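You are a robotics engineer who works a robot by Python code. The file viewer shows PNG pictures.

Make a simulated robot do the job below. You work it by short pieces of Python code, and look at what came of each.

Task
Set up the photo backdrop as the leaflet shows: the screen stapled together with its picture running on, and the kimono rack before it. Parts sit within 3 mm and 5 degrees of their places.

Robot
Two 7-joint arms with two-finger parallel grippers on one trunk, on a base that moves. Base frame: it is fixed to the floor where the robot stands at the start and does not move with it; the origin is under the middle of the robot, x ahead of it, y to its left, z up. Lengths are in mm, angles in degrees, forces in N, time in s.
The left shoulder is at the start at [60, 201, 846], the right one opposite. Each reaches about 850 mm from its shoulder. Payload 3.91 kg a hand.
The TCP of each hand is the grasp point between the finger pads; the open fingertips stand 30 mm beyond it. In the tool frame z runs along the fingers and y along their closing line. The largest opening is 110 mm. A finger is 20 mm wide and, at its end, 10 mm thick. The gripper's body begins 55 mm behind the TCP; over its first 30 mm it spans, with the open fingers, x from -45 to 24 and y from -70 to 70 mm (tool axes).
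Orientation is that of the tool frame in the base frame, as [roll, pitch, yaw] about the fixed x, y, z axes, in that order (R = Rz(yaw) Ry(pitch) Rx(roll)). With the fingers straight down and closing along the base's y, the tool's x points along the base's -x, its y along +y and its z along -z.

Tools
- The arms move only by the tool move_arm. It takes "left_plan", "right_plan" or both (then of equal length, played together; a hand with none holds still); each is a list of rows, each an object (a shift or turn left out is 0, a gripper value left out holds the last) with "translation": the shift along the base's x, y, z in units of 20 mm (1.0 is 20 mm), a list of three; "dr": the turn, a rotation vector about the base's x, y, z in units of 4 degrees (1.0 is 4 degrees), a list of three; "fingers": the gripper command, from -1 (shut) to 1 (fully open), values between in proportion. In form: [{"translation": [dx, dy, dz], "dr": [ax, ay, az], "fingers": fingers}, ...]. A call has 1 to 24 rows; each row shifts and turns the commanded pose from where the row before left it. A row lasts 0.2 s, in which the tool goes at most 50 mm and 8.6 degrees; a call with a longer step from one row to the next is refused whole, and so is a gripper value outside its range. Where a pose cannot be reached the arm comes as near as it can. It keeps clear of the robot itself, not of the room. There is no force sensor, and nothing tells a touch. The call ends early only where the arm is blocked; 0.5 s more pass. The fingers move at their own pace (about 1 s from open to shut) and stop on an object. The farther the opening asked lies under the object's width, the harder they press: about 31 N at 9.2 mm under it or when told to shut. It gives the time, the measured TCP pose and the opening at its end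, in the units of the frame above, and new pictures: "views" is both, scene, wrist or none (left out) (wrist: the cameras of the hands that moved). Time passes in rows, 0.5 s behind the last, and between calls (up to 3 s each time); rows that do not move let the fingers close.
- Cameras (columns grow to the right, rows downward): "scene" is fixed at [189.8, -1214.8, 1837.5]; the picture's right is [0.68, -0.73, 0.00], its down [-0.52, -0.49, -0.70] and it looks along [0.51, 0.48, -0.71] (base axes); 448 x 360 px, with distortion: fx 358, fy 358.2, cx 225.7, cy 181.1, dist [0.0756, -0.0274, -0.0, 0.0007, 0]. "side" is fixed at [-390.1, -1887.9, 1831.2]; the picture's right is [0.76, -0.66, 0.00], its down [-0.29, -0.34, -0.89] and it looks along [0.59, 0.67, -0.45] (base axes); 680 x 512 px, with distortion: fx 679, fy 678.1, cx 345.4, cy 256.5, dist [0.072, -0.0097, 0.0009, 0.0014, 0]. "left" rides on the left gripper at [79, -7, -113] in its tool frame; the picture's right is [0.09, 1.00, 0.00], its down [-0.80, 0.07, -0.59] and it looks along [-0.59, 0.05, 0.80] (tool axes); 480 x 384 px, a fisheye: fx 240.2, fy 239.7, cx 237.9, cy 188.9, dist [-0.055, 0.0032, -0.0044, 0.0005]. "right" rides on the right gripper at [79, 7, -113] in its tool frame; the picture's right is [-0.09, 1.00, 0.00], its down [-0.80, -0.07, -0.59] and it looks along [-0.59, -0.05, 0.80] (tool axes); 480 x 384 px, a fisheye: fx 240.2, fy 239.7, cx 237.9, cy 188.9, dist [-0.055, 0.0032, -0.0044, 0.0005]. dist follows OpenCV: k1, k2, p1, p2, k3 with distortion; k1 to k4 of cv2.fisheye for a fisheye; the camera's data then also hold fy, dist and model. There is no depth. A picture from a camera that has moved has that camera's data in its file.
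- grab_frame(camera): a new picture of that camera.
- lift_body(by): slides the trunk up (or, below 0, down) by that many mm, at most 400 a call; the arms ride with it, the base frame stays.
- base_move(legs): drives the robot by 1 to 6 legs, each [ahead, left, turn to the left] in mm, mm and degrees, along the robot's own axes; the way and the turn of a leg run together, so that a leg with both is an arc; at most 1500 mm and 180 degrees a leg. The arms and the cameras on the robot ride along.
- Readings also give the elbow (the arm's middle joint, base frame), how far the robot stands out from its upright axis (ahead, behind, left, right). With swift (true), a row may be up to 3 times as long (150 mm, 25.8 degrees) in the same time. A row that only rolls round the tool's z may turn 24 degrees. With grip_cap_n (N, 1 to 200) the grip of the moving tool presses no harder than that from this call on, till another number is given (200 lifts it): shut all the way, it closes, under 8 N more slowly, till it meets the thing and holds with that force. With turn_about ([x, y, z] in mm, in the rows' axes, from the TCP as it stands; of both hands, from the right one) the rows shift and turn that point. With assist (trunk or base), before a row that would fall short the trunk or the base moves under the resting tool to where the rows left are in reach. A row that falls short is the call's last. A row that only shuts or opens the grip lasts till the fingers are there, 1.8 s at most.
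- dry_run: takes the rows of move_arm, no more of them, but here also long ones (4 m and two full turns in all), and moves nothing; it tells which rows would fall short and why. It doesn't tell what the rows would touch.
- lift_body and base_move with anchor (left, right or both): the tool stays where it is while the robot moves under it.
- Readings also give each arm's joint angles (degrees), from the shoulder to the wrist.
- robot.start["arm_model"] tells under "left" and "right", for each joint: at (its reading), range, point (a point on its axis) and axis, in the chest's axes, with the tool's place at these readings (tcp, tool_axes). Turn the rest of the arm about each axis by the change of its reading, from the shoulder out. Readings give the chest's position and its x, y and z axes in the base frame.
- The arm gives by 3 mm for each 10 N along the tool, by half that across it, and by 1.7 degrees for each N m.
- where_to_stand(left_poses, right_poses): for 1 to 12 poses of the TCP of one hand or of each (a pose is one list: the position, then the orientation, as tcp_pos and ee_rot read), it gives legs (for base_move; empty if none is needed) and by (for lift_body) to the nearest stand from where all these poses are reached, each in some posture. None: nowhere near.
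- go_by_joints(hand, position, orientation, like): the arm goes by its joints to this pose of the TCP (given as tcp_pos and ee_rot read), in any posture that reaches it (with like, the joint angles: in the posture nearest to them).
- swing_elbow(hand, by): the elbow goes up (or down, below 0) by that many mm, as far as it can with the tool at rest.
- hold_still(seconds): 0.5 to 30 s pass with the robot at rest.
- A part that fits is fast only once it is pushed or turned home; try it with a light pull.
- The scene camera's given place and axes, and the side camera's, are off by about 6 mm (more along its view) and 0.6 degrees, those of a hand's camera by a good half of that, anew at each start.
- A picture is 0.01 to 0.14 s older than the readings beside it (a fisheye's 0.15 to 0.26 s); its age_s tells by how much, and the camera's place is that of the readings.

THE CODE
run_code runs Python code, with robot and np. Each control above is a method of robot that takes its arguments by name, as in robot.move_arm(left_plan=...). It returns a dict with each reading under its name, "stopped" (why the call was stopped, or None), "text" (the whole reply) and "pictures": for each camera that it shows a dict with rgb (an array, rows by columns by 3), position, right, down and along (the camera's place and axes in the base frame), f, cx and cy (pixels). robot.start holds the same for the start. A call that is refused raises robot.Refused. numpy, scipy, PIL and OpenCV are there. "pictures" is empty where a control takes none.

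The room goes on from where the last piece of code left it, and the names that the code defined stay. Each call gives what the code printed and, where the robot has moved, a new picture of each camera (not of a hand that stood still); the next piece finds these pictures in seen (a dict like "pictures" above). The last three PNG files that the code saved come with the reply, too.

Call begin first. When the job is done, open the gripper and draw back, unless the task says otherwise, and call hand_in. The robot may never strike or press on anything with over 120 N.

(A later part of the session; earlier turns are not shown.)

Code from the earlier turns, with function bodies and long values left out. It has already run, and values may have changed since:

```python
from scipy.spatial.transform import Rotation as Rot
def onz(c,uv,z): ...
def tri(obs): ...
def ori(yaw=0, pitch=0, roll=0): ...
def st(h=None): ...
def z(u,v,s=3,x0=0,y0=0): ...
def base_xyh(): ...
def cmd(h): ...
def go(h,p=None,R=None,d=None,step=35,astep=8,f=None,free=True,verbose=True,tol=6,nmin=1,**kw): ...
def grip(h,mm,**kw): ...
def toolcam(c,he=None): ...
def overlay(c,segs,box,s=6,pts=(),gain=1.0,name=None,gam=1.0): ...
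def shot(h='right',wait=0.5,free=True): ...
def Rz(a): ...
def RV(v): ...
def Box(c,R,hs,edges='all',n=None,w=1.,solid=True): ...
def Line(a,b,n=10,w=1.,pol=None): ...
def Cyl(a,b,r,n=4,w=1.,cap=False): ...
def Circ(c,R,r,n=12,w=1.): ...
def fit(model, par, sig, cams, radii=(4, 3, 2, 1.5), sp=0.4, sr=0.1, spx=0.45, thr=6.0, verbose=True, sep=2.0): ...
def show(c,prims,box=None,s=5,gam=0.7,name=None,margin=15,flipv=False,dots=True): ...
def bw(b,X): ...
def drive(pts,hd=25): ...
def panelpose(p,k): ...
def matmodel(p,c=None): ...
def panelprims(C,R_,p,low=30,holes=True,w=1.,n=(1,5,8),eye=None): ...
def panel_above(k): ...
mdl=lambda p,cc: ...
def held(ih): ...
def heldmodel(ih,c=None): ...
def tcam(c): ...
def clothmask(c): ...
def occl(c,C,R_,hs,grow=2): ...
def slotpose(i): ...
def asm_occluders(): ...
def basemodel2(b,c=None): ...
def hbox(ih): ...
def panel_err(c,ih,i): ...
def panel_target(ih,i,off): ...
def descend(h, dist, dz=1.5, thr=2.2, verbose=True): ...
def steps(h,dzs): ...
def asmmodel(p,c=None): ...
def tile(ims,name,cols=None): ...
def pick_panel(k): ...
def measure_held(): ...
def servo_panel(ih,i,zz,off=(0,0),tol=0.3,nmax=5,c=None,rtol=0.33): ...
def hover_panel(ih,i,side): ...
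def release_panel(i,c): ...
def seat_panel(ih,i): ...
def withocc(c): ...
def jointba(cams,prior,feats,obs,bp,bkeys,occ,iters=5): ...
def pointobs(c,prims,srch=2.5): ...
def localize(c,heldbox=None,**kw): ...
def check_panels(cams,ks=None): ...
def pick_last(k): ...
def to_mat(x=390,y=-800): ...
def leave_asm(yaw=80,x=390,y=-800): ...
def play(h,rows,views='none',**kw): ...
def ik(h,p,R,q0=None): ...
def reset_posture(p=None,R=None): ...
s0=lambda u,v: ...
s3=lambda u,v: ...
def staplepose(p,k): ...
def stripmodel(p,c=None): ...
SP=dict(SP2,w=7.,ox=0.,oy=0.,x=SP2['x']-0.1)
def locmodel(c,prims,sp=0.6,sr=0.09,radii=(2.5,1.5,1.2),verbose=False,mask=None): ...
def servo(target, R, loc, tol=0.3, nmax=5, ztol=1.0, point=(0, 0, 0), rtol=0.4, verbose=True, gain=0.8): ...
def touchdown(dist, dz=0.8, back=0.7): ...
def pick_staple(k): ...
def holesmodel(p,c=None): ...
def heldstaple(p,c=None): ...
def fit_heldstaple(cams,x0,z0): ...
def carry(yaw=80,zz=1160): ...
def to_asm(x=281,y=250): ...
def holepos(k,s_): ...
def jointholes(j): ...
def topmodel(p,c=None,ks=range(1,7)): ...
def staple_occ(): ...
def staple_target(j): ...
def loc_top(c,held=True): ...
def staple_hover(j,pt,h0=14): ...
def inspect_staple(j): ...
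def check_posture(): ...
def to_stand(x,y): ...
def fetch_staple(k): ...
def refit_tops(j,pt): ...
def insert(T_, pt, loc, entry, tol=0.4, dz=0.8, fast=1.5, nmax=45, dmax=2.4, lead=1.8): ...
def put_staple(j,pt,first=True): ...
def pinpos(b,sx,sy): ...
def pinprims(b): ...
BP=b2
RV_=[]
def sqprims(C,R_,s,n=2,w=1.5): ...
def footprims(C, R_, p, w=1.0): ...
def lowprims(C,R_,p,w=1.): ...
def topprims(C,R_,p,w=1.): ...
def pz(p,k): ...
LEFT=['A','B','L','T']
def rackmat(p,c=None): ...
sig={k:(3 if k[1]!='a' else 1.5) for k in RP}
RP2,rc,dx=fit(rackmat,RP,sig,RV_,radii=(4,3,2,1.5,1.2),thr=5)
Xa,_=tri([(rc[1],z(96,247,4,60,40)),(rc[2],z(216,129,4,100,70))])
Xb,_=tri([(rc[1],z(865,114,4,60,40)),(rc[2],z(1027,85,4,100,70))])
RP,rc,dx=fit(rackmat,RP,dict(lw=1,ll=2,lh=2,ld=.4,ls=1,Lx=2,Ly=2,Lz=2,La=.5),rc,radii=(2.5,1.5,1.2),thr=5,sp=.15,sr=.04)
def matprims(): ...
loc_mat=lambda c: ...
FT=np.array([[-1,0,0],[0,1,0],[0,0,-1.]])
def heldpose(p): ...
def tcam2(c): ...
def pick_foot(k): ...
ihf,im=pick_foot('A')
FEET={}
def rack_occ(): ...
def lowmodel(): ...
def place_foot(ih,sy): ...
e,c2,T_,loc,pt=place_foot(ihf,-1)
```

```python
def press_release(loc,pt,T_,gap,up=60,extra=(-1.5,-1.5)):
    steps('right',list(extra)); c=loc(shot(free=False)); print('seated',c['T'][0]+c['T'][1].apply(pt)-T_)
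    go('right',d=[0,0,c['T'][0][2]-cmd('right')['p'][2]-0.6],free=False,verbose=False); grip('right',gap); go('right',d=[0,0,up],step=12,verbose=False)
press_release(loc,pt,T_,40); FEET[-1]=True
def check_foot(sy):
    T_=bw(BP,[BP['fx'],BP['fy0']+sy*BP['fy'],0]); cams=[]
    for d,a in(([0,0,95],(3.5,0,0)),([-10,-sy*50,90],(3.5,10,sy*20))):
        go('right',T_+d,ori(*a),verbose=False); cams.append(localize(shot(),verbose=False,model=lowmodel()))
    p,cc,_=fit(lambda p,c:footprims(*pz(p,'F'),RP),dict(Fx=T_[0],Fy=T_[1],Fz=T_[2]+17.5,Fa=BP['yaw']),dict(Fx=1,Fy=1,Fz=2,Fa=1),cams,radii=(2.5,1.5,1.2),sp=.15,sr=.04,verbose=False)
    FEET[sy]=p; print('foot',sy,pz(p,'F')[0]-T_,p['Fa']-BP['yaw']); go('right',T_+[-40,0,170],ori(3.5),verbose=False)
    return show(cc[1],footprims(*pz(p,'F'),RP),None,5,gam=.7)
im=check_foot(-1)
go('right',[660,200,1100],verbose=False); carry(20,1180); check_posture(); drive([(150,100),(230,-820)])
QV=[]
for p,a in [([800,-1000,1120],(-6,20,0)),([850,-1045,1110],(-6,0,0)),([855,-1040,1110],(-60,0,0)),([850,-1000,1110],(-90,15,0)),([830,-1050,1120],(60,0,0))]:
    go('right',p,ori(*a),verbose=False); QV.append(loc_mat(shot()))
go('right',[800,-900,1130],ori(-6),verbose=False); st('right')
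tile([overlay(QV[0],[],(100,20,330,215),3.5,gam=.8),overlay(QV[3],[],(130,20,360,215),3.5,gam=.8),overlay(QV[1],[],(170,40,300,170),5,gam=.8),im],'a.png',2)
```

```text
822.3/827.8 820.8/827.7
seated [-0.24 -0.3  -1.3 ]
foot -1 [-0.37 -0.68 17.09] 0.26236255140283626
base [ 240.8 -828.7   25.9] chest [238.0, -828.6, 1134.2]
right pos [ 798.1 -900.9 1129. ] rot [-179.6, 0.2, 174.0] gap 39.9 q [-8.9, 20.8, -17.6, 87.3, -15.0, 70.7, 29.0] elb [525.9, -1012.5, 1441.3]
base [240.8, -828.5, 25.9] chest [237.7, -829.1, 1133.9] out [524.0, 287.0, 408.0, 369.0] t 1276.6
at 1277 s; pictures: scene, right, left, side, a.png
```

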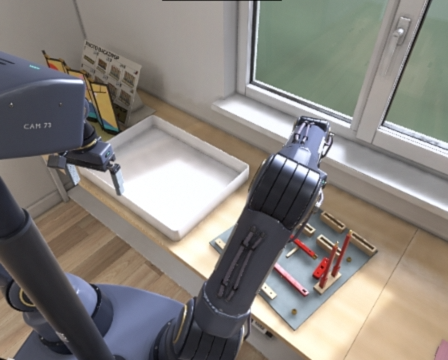

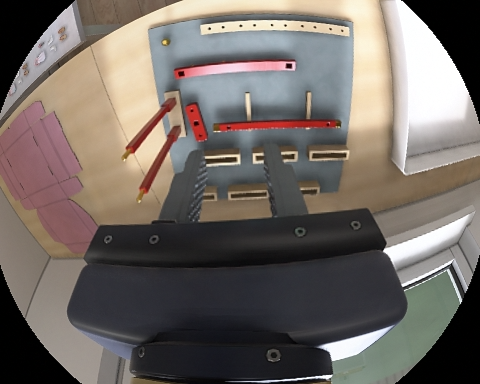

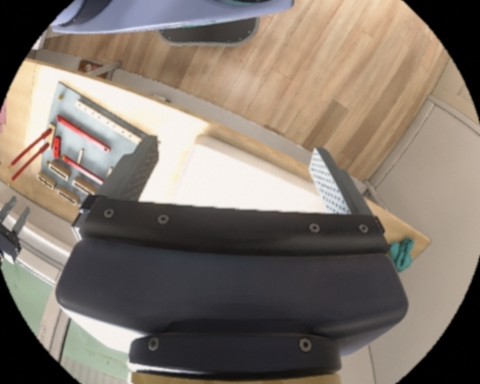

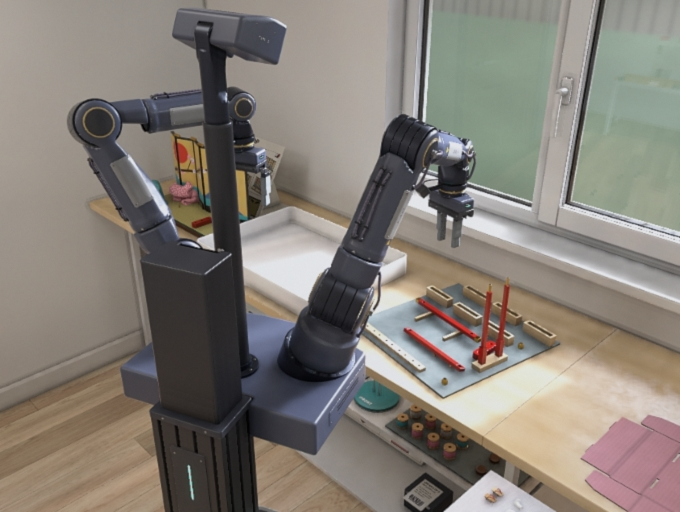

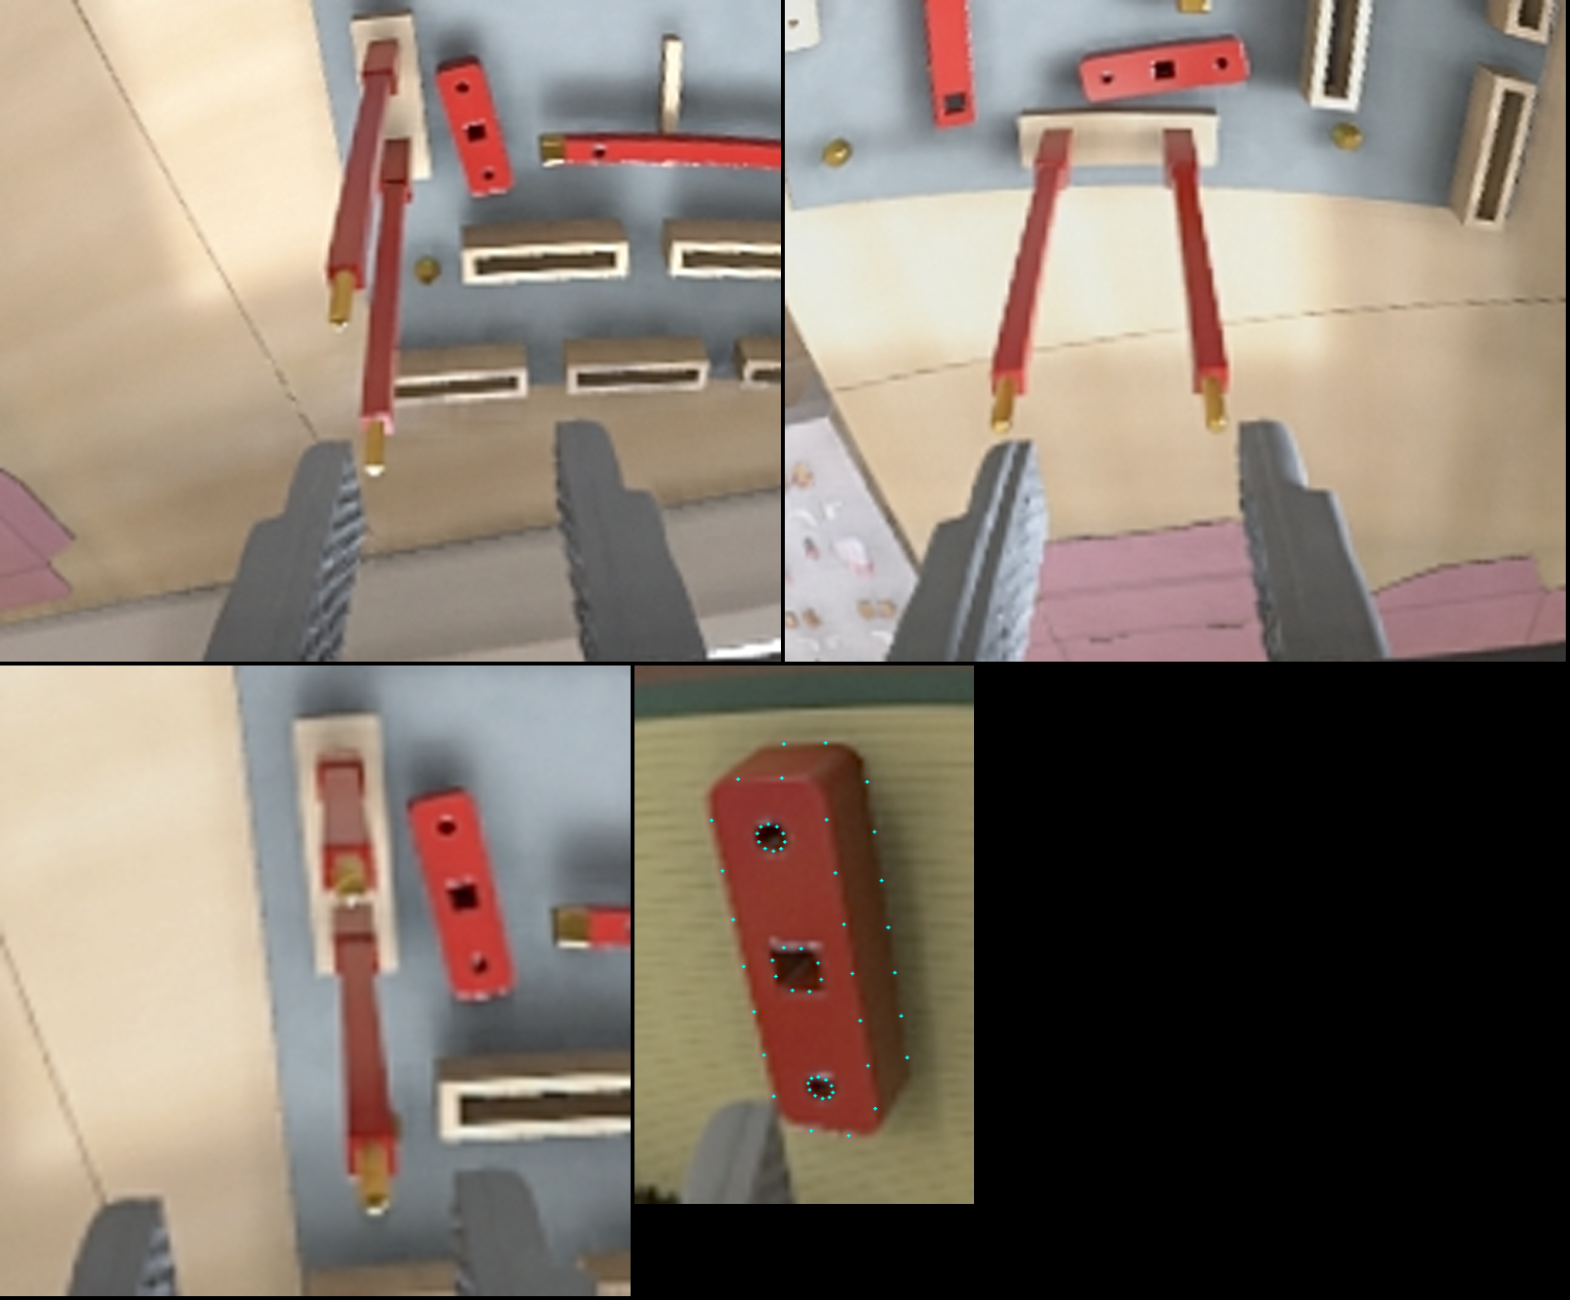

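```python
import inspect
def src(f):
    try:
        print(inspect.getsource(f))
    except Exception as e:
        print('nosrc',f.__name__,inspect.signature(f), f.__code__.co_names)
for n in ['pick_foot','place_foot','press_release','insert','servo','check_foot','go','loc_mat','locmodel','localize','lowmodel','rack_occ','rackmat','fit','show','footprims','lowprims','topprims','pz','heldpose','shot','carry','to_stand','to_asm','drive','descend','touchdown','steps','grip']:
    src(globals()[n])
print(RP); print(BP); print(FEET); print(LEFT)
```

```text
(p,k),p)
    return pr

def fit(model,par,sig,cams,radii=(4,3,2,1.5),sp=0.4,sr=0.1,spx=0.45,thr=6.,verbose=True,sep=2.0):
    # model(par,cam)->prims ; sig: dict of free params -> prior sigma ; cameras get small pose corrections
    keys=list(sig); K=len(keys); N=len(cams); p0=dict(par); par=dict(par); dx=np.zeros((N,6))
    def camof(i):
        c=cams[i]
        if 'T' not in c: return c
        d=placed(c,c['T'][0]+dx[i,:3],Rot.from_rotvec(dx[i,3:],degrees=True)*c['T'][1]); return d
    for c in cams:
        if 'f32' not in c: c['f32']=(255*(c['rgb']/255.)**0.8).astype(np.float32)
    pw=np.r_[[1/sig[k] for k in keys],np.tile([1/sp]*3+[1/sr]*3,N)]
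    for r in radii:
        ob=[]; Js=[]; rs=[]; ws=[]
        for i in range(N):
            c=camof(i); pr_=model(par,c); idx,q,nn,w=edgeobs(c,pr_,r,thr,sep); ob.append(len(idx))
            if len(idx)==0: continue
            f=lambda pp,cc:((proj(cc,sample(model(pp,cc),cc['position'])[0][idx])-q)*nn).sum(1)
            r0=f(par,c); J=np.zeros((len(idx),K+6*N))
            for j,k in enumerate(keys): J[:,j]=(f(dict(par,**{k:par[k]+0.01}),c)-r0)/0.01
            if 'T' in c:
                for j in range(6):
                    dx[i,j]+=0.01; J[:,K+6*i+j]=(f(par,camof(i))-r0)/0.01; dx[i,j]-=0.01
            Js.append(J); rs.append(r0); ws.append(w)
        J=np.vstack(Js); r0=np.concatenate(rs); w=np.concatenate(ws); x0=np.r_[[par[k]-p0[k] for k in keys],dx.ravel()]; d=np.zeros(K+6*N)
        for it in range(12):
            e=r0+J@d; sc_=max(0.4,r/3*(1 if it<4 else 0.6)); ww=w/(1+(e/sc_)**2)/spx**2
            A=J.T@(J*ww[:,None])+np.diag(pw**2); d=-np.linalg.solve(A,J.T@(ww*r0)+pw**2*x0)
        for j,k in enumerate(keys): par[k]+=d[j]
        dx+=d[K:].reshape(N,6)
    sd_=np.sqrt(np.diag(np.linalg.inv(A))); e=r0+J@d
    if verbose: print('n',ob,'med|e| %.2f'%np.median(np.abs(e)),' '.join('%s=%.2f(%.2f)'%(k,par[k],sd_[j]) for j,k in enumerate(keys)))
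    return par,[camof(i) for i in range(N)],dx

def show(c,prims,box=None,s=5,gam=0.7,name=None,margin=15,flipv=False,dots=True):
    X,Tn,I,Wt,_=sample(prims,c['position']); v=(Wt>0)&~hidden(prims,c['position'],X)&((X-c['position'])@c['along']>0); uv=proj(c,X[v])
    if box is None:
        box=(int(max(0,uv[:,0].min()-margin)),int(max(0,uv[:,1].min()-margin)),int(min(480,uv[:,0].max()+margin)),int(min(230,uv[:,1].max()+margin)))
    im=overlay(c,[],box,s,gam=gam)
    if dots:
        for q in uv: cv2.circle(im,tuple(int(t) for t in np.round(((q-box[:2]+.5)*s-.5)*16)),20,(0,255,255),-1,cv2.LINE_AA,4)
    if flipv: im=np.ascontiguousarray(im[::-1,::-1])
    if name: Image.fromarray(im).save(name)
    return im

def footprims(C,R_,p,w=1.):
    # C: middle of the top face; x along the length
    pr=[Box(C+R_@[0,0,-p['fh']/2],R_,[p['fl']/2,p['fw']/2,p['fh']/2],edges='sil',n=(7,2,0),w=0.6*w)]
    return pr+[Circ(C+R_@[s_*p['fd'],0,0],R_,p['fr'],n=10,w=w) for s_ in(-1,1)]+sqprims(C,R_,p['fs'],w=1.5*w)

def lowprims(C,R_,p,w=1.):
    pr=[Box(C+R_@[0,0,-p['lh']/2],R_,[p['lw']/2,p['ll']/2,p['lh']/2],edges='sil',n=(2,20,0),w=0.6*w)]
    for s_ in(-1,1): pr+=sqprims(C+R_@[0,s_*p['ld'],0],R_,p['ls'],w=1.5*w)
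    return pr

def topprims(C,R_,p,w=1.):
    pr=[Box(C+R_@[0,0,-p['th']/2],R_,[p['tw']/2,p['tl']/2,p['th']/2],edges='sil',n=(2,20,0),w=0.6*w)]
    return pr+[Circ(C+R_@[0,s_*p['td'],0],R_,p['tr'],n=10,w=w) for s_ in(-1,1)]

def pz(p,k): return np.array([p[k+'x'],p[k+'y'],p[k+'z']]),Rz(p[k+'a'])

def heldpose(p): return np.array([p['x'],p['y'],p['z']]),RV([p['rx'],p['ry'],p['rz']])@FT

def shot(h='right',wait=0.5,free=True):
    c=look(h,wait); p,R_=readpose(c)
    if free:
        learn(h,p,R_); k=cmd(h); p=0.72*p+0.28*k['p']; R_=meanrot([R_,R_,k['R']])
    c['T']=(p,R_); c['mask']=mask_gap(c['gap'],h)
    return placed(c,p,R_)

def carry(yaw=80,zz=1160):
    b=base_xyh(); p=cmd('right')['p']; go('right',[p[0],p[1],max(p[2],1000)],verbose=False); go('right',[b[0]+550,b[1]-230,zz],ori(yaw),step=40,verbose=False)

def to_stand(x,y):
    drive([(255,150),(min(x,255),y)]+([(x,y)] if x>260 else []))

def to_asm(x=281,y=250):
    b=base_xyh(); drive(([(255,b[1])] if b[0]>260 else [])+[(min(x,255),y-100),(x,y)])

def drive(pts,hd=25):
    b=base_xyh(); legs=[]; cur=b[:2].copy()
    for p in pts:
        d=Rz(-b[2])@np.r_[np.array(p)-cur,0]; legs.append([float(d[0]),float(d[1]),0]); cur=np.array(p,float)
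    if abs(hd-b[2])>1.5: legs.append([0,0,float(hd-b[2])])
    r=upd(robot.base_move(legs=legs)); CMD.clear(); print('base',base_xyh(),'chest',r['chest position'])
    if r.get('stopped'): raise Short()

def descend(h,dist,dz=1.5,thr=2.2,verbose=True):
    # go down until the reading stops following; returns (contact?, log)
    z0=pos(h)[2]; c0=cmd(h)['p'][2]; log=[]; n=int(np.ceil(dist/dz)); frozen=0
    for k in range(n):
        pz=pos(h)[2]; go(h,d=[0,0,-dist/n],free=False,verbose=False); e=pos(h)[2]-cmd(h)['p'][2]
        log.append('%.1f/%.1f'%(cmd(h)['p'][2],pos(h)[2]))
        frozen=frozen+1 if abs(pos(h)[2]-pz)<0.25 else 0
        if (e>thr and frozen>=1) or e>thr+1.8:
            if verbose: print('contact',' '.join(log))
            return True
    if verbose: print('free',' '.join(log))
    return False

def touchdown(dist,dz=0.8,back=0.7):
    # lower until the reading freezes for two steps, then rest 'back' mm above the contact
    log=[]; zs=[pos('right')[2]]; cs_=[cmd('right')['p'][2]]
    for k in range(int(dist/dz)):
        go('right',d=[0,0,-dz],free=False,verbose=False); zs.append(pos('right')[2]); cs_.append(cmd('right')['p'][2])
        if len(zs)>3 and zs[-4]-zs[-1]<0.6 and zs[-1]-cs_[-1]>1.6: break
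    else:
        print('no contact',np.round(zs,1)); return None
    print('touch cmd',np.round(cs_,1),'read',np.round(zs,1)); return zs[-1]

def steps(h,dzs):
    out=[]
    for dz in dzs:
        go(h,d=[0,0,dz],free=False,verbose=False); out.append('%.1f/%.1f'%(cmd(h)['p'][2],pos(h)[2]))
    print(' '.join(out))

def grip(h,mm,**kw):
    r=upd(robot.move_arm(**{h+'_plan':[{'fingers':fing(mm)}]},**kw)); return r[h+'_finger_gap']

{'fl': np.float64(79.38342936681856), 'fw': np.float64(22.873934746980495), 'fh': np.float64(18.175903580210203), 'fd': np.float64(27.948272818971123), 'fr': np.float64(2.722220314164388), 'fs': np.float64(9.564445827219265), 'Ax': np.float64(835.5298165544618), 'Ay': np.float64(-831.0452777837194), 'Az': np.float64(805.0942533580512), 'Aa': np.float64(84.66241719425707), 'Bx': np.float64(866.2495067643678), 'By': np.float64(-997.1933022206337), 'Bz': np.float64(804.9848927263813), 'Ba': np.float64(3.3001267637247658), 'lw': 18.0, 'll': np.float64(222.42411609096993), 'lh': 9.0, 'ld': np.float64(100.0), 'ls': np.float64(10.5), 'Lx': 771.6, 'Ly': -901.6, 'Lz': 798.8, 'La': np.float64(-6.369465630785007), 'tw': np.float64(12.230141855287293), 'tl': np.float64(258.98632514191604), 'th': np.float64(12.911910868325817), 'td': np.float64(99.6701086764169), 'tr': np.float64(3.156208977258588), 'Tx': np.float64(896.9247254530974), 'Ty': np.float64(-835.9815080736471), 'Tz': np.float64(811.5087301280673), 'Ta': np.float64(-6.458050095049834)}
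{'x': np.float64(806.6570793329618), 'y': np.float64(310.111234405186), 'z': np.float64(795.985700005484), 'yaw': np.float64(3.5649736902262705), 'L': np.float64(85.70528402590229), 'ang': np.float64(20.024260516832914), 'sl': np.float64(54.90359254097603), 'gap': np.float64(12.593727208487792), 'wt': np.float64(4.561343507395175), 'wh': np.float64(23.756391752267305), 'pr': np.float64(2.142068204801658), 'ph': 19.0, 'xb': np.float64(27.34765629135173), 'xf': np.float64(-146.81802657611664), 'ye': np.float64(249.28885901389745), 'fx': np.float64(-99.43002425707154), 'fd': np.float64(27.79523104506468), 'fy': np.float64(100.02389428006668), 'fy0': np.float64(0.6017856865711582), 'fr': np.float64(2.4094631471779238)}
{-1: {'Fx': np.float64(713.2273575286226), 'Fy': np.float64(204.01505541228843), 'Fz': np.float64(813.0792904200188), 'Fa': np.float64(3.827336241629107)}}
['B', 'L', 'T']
at 1277 s; pictures: none, as the robot has not moved
```

```python
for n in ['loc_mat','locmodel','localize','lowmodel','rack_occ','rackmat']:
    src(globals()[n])
ims=[overlay(c,[],(0,0,480,260),1.65,gam=0.7) for c in QV]
tile(ims,'a.png',2)
for c in QV: print(c['position'],c['T'][0])
```

```text
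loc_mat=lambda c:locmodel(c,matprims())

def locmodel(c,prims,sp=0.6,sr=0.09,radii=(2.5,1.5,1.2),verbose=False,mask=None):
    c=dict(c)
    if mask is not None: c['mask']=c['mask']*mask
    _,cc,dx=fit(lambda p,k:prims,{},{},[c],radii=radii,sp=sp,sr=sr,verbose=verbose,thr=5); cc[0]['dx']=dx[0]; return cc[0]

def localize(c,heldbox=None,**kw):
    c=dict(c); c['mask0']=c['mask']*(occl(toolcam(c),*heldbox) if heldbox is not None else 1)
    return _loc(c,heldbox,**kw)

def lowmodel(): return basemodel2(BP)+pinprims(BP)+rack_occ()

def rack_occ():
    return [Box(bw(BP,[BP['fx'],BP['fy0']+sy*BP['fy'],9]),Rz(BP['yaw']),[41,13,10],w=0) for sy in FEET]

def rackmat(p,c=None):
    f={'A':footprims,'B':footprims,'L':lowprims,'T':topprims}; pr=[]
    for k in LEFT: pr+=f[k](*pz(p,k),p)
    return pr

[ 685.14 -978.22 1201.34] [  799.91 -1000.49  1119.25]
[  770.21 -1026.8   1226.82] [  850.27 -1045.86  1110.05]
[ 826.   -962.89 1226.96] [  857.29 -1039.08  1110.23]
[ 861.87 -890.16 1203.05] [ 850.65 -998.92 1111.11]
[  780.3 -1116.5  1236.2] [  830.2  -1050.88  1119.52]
at 1277 s; pictures: a.png
```

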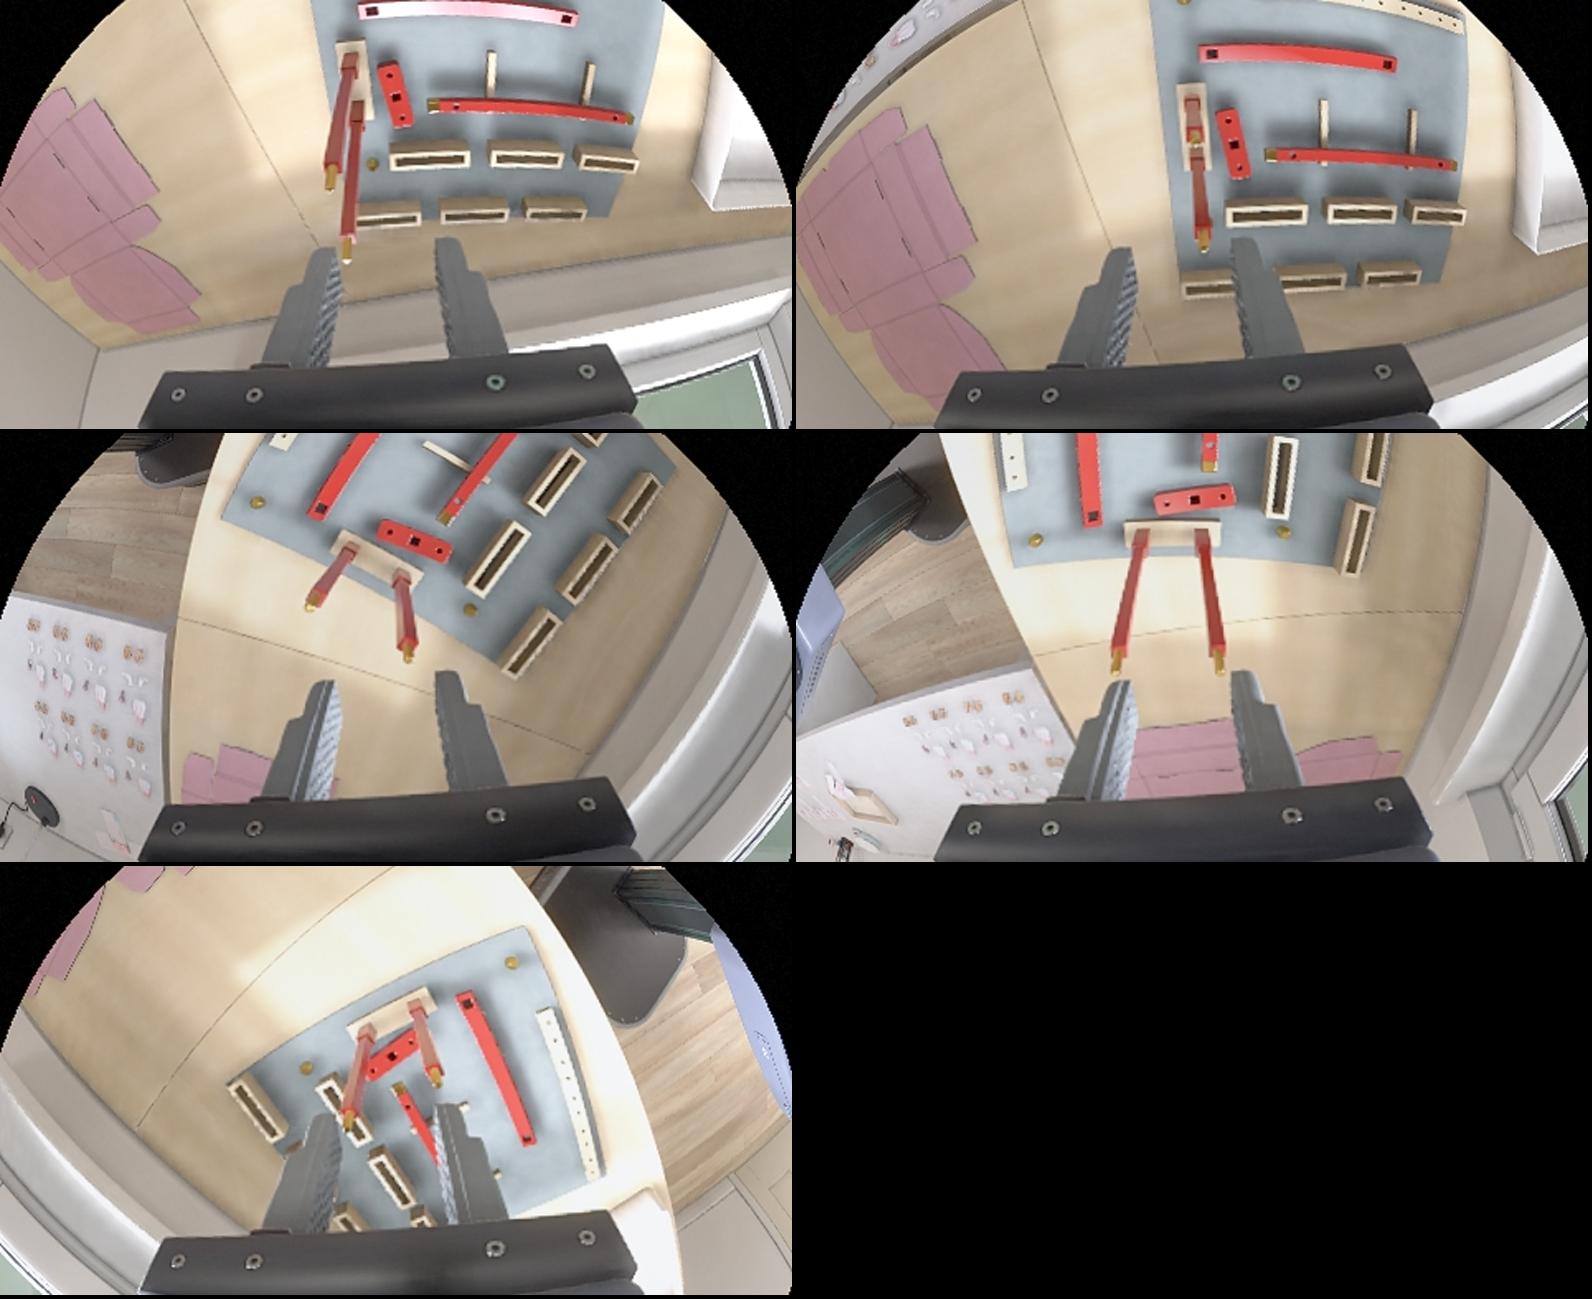

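```python
o0=lambda u,v:z(u,v,3.5,100,20); o3=lambda u,v:z(u-785,v,3.5,130,20)
for nm,a,b in(('tip1',o0(339,323),o3(1002,425)),('tip2',o0(374,470),o3(1217,424)),('sh1',o0(345,278),o3(1008,380)),('sh2',o0(377,423),o3(1212,379))):
    print(nm,tri([(QV[0],a),(QV[3],b)]))
tile([overlay(QV[3],[],(180,40,280,160),8,gam=.7),overlay(QV[2],[],(170,45,270,165),8,gam=.7)],'a.png')
tile([overlay(QV[0],[],(180,15,250,165),7,gam=.7),overlay(QV[4],[],(190,60,290,170),9,gam=.7)],'b.png')
```

```text
tip1 (array([  808.58, -1033.02,  1027.13]), [[1.4, -1.5], [0.9, 1.7]])
tip2 (array([  867.1 , -1040.53,  1026.26]), [[1.0, -1.2], [0.7, 1.6]])
sh1 (array([  807.98, -1033.  ,  1006.52]), [[1.5, -1.6], [1.0, 1.8]])
sh2 (array([  867.13, -1040.64,  1005.31]), [[1.1, -1.2], [0.8, 1.6]])
at 1277 s; pictures: a.png, b.png
```

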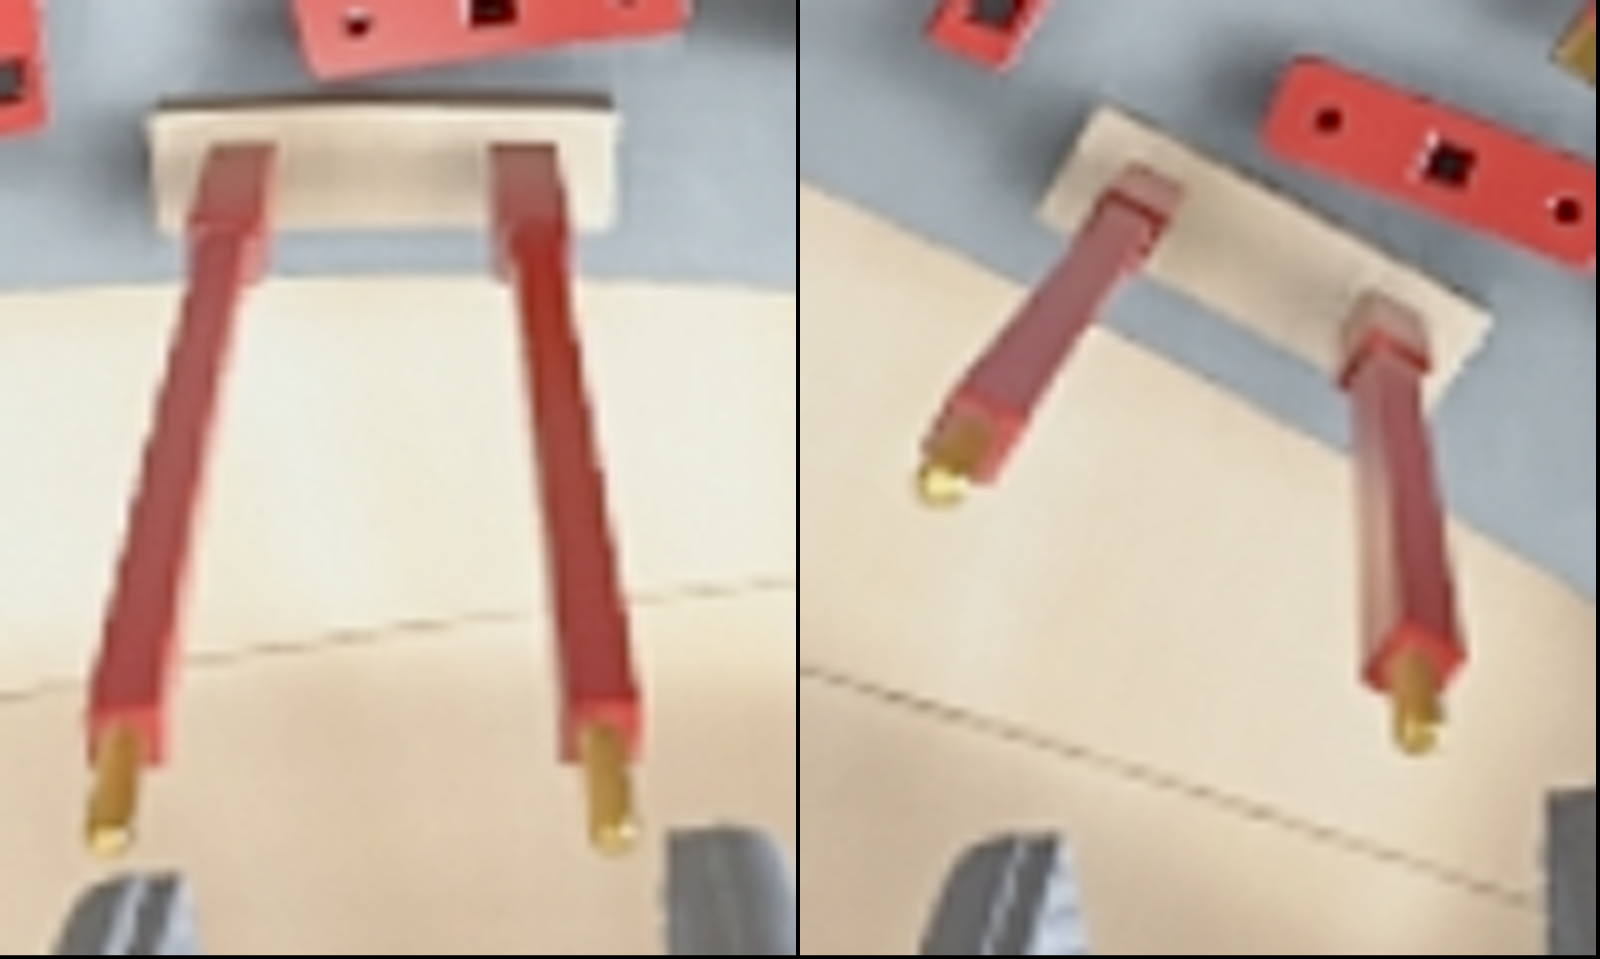

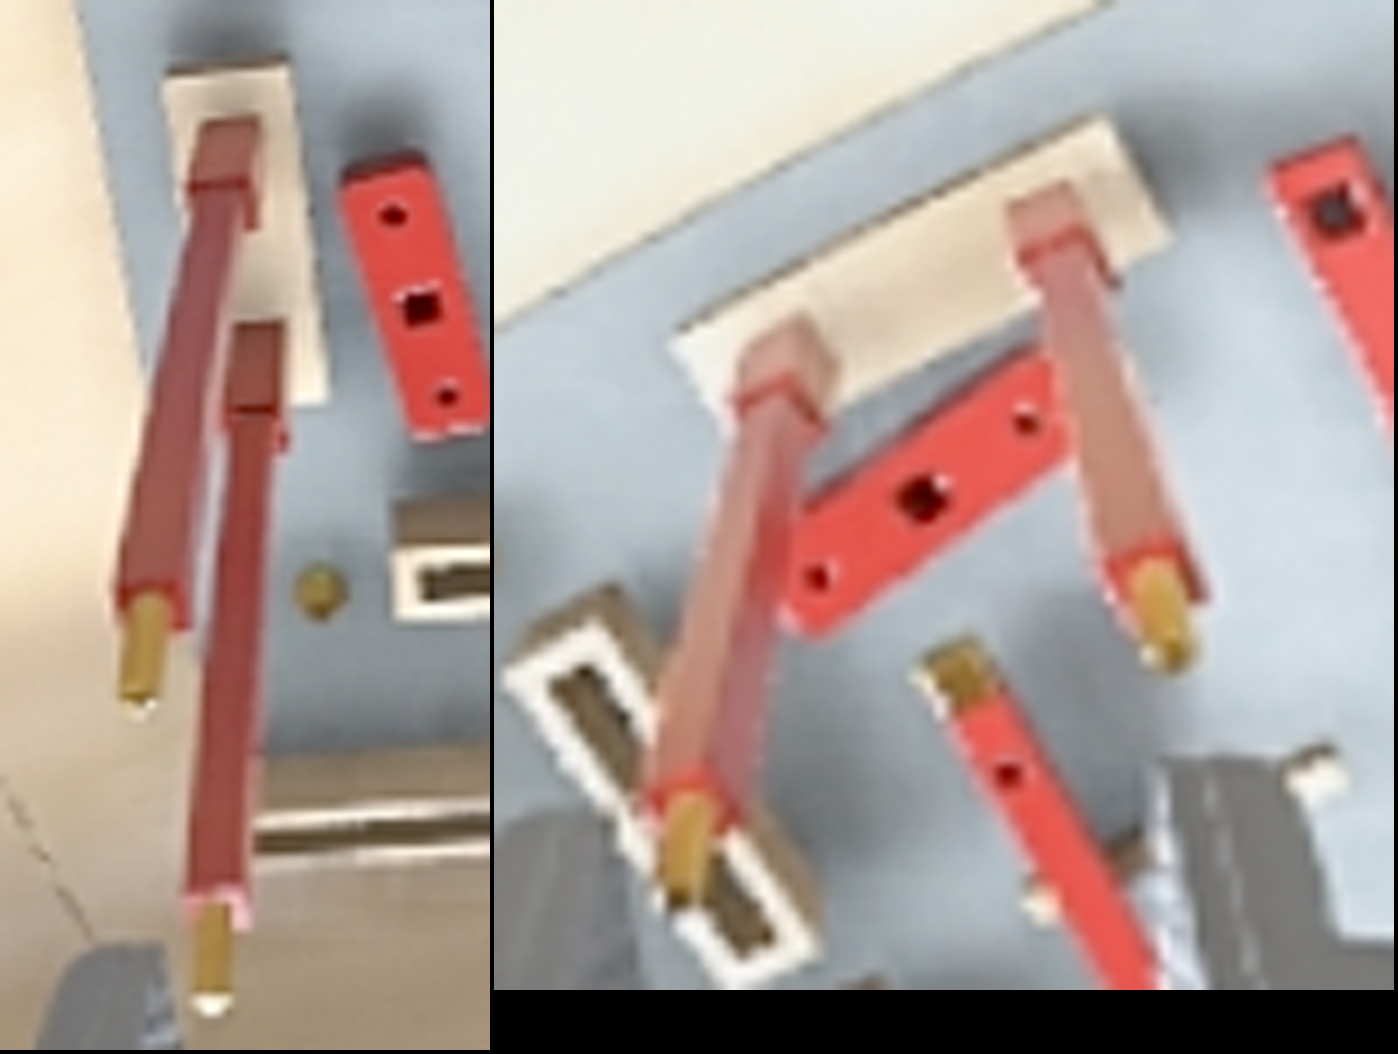

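```python
k_=1608/1600
a3=lambda u,v:z(u*k_,v*k_,8,180,40); a2=lambda u,v:z(u*k_-804,v*k_,8,170,45); b0=lambda u,v:z(u,v,7,180,15); b4=lambda u,v:z(u-494,v,9,190,60)
print('--',tri([(QV[3],a3(158,230)),(QV[2],a2(1037,215)),(QV[0],b0(165,78)),(QV[4],b4(1105,118))]))
print('-+',tri([(QV[3],a3(148,118)),(QV[2],a2(1103,110)),(QV[0],b0(290,68)),(QV[4],b4(1175,238))]))
print('++',tri([(QV[3],a3(620,118)),(QV[2],a2(1492,320)),(QV[0],b0(328,400))]))
print('tip1',tri([(QV[3],a3(108,838)),(QV[2],a2(942,482)),(QV[0],b0(140,700)),(QV[4],b4(1170,648))]))
print('tip2',tri([(QV[3],a3(614,835)),(QV[2],a2(1417,732)),(QV[0],b0(211,1000)),(QV[4],b4(682,885))]))
print('col1 -+',tri([(QV[3],a3(190,216)),(QV[2],a2(1117,192)),(QV[0],b0(250,183))]))
for c in QV: print(c.get('dx'))
```

```text
-- (array([  788.21, -1044.05,   800.76]), [[0.1, -0.1], [-0.1, -0.1], [-0.2, 0.0], [-0.0, 0.1]])
-+ (array([  791.64, -1015.03,   803.6 ]), [[0.3, -0.0], [-0.5, -0.4], [-0.5, -0.2], [-0.3, 0.5]])
++ (array([  890.89, -1026.68,   802.17]), [[-0.2, -0.4], [-0.1, 0.1], [-0.2, 0.3]])
tip1 (array([  809.95, -1031.77,  1031.61]), [[-0.1, -0.2], [-0.3, 0.1], [-0.4, -0.3], [-0.4, 0.6]])
tip2 (array([  869.03, -1038.56,  1031.45]), [[-0.6, -0.3], [-0.4, -0.1], [-0.2, -0.3], [-0.9, 0.8]])
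col1 -+ (array([  804.98, -1023.89,   851.13]), [[0.7, 0.5], [-0.3, -0.4], [0.3, -0.3]])
[ 0.23 -0.06 -0.04 -0.02 -0.03  0.03]
[ 0.36 -0.14  0.41  0.04 -0.02  0.1 ]
[-0.14 -0.1  -0.03 -0.01  0.02 -0.07]
[ 0.4   0.24  0.79  0.07  0.01 -0.03]
[-0.59 -0.22  0.4   0.    0.11  0.14]
at 1277 s; pictures: none, as the robot has not moved
```

```python
def postprims(C,R_,p,w=1.,tenon=0,pin=True):
    # C: middle of the collar's underside; z up along the post
    P_=lambda h:C+R_@[0,0,h]
    pr=[Box(P_(p['hc']/2),R_,[p['wc']/2,p['wc']/2,p['hc']/2],edges='all',n=(2,2,6),w=w),
        Box(P_((p['hc']+p['hs'])/2),R_,[p['ws']/2,p['ws']/2,(p['hs']-p['hc'])/2],edges='sil',n=(1,1,18),w=w)]
    if pin: pr+=[Cyl(P_(p['hs']+4),P_(p['hp']-4),p['rp'],n=3,w=w),Circ(P_(p['hs']),R_,0.01,n=1,w=0)]
    if tenon: pr+=[Box(P_(-tenon/2),R_,[p['wt']/2,p['wt']/2,tenon/2],edges='sil',n=(1,1,3),w=w)]
    return pr
def postpose(p,k): return np.array([p[k+'x'],p[k+'y'],p['Sz']]),RV([p[k+'rx'],p[k+'ry'],0])@Rz(p[k+'a'])
POSTS=['1','2']
def standprims(p):
    return [Box([p['Sx'],p['Sy'],p['Sz']-7.5],Rz(p['Sa']),[p['Sl']/2,p['Sw']/2,7.5],edges='all',n=(8,3,0))]
def postsmat(p,c=None):
    pr=standprims(p)
    for k in POSTS: pr+=postprims(*postpose(p,k),p)
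    return pr
QP=dict(Sx=839.5,Sy=-1035.2,Sz=802.,Sa=-6.5,Sl=100.,Sw=29.5,hc=49.,wc=14.,ws=9.,hs=206.,hp=230.,rp=2.5,wt=9.)
QP.update({'1x':809.8,'1y':-1031.7,'1a':-6.5,'1rx':0.,'1ry':0.,'2x':869.2,'2y':-1038.6,'2a':-6.5,'2rx':0.,'2ry':0.})
sg={k:(1.5 if k[-1] in'xyz' else 1.5) for k in QP if k not in('hp','wt')}; sg.update({'1rx':.3,'1ry':.3,'2rx':.3,'2ry':.3,'hs':3,'hc':3,'rp':.3})
QP,cc,dx=fit(postsmat,QP,sg,QV,radii=(3,2,1.5,1.2),sp=.3,sr=.06,thr=5)
pr=postsmat(QP)
tile([show(cc[3],pr,(180,40,280,160),8),show(cc[2],pr,(170,45,270,165),8)],'a.png')
tile([show(cc[0],pr,(180,15,250,165),7),show(cc[4],pr,(190,60,290,170),9)],'b.png')
```

```text
n [91, 62, 113, 110, 110] med|e| 0.20 Sx=839.57(0.29) Sy=-1035.25(0.25) Sz=803.12(0.81) Sa=-6.26(0.28) Sl=99.93(0.42) Sw=29.15(0.27) hc=48.79(0.99) wc=14.18(0.17) ws=9.07(0.08) hs=211.56(0.96) rp=2.81(0.09) 1x=809.47(0.27) 1y=-1031.64(0.29) 1a=-6.67(0.91) 1rx=-0.06(0.08) 1ry=0.12(0.07) 2x=869.07(0.28) 2y=-1038.87(0.26) 2a=-6.58(0.89) 2rx=-0.15(0.07) 2ry=0.14(0.06)
at 1277 s; pictures: a.png, b.png
```

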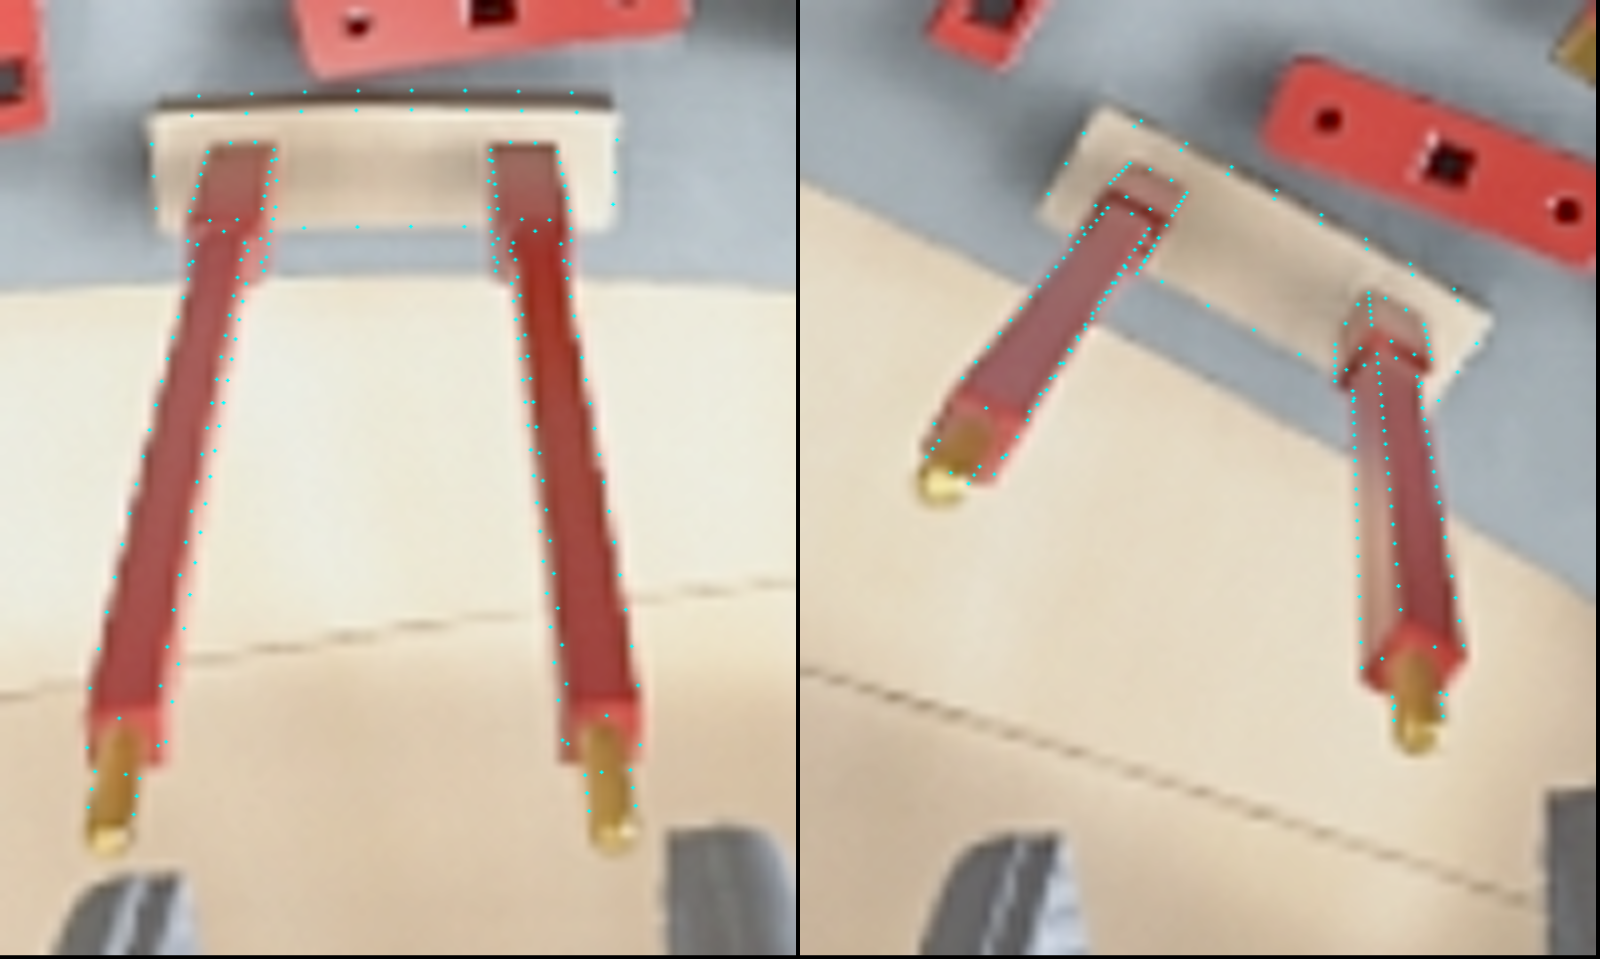

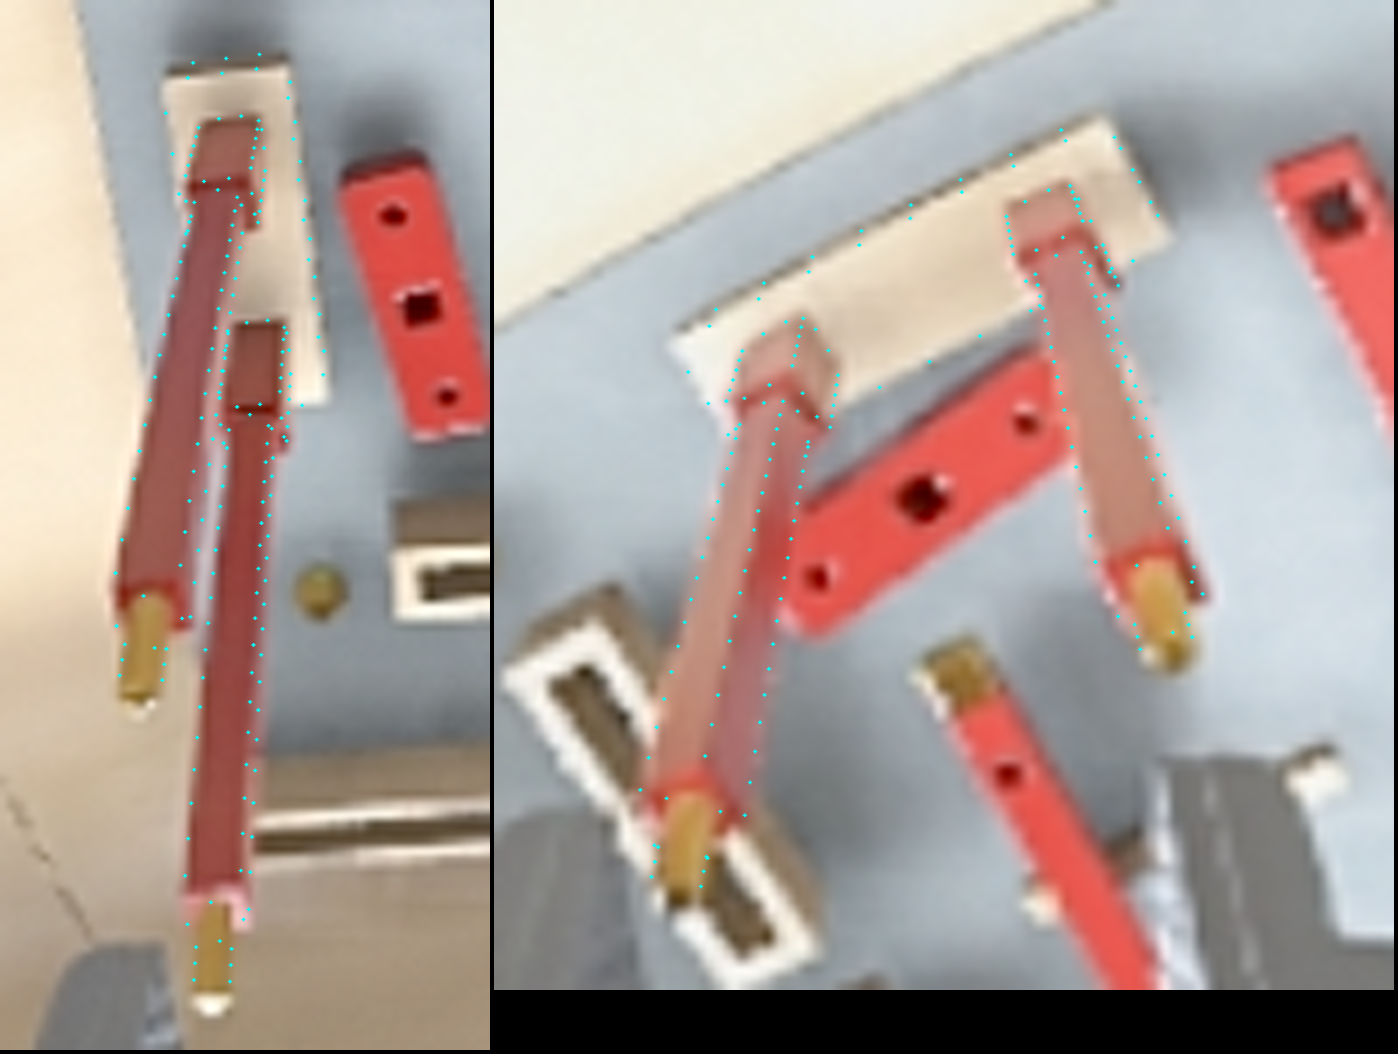

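```python
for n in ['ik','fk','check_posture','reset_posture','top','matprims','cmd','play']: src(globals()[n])
c=QV[1]
for nm,uv,zz in(('dowelA end',(1324-796,100),797),('dowelB end',(1412-796,110),797),('stand corner',(1228-796,203),820),('stand corner',(1308-796,203),820)):
    print(nm,onz(c,np.array(uv)/1.65,zz))
print(tri([(QV[3],np.array([1268-796,518-433])/1.65),(QV[1],np.array([1228-796,203])/1.65),(QV[0],np.array([391,145])/1.65)]))
```

```text
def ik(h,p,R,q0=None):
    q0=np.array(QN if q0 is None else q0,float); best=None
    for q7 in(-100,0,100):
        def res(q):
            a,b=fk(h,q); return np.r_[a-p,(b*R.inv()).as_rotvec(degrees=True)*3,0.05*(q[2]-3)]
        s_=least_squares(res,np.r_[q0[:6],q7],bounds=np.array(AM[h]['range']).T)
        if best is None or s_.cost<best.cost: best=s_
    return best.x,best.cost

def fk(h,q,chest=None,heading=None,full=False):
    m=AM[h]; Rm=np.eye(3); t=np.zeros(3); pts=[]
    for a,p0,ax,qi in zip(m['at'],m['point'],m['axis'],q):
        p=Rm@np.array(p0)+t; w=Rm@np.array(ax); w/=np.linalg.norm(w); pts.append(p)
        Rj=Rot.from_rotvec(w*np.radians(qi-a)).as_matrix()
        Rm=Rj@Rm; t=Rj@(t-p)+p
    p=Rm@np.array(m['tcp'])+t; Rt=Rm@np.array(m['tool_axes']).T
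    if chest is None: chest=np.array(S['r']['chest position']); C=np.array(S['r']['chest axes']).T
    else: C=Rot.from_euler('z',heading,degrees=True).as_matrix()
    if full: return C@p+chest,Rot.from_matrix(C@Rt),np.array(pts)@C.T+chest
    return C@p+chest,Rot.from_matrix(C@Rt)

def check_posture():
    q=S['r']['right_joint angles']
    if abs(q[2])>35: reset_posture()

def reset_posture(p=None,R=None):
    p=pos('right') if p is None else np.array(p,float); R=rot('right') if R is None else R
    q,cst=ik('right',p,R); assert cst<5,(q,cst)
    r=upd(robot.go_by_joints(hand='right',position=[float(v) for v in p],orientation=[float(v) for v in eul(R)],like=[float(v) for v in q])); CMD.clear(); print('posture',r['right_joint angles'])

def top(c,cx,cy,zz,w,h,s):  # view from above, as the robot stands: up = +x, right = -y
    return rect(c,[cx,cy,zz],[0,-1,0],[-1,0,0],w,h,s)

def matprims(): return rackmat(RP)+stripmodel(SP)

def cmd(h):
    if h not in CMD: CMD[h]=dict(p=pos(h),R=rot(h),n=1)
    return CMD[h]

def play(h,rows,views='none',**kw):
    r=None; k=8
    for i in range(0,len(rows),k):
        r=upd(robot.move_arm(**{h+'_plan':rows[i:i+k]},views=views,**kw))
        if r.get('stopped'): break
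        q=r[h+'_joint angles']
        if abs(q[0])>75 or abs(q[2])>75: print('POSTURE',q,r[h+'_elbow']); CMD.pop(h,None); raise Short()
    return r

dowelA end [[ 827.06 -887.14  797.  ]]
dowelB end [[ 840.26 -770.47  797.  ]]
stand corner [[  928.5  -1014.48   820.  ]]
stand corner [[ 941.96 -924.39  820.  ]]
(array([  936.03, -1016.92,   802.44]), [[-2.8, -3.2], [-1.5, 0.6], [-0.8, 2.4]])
at 1277 s; pictures: none, as the robot has not moved
```

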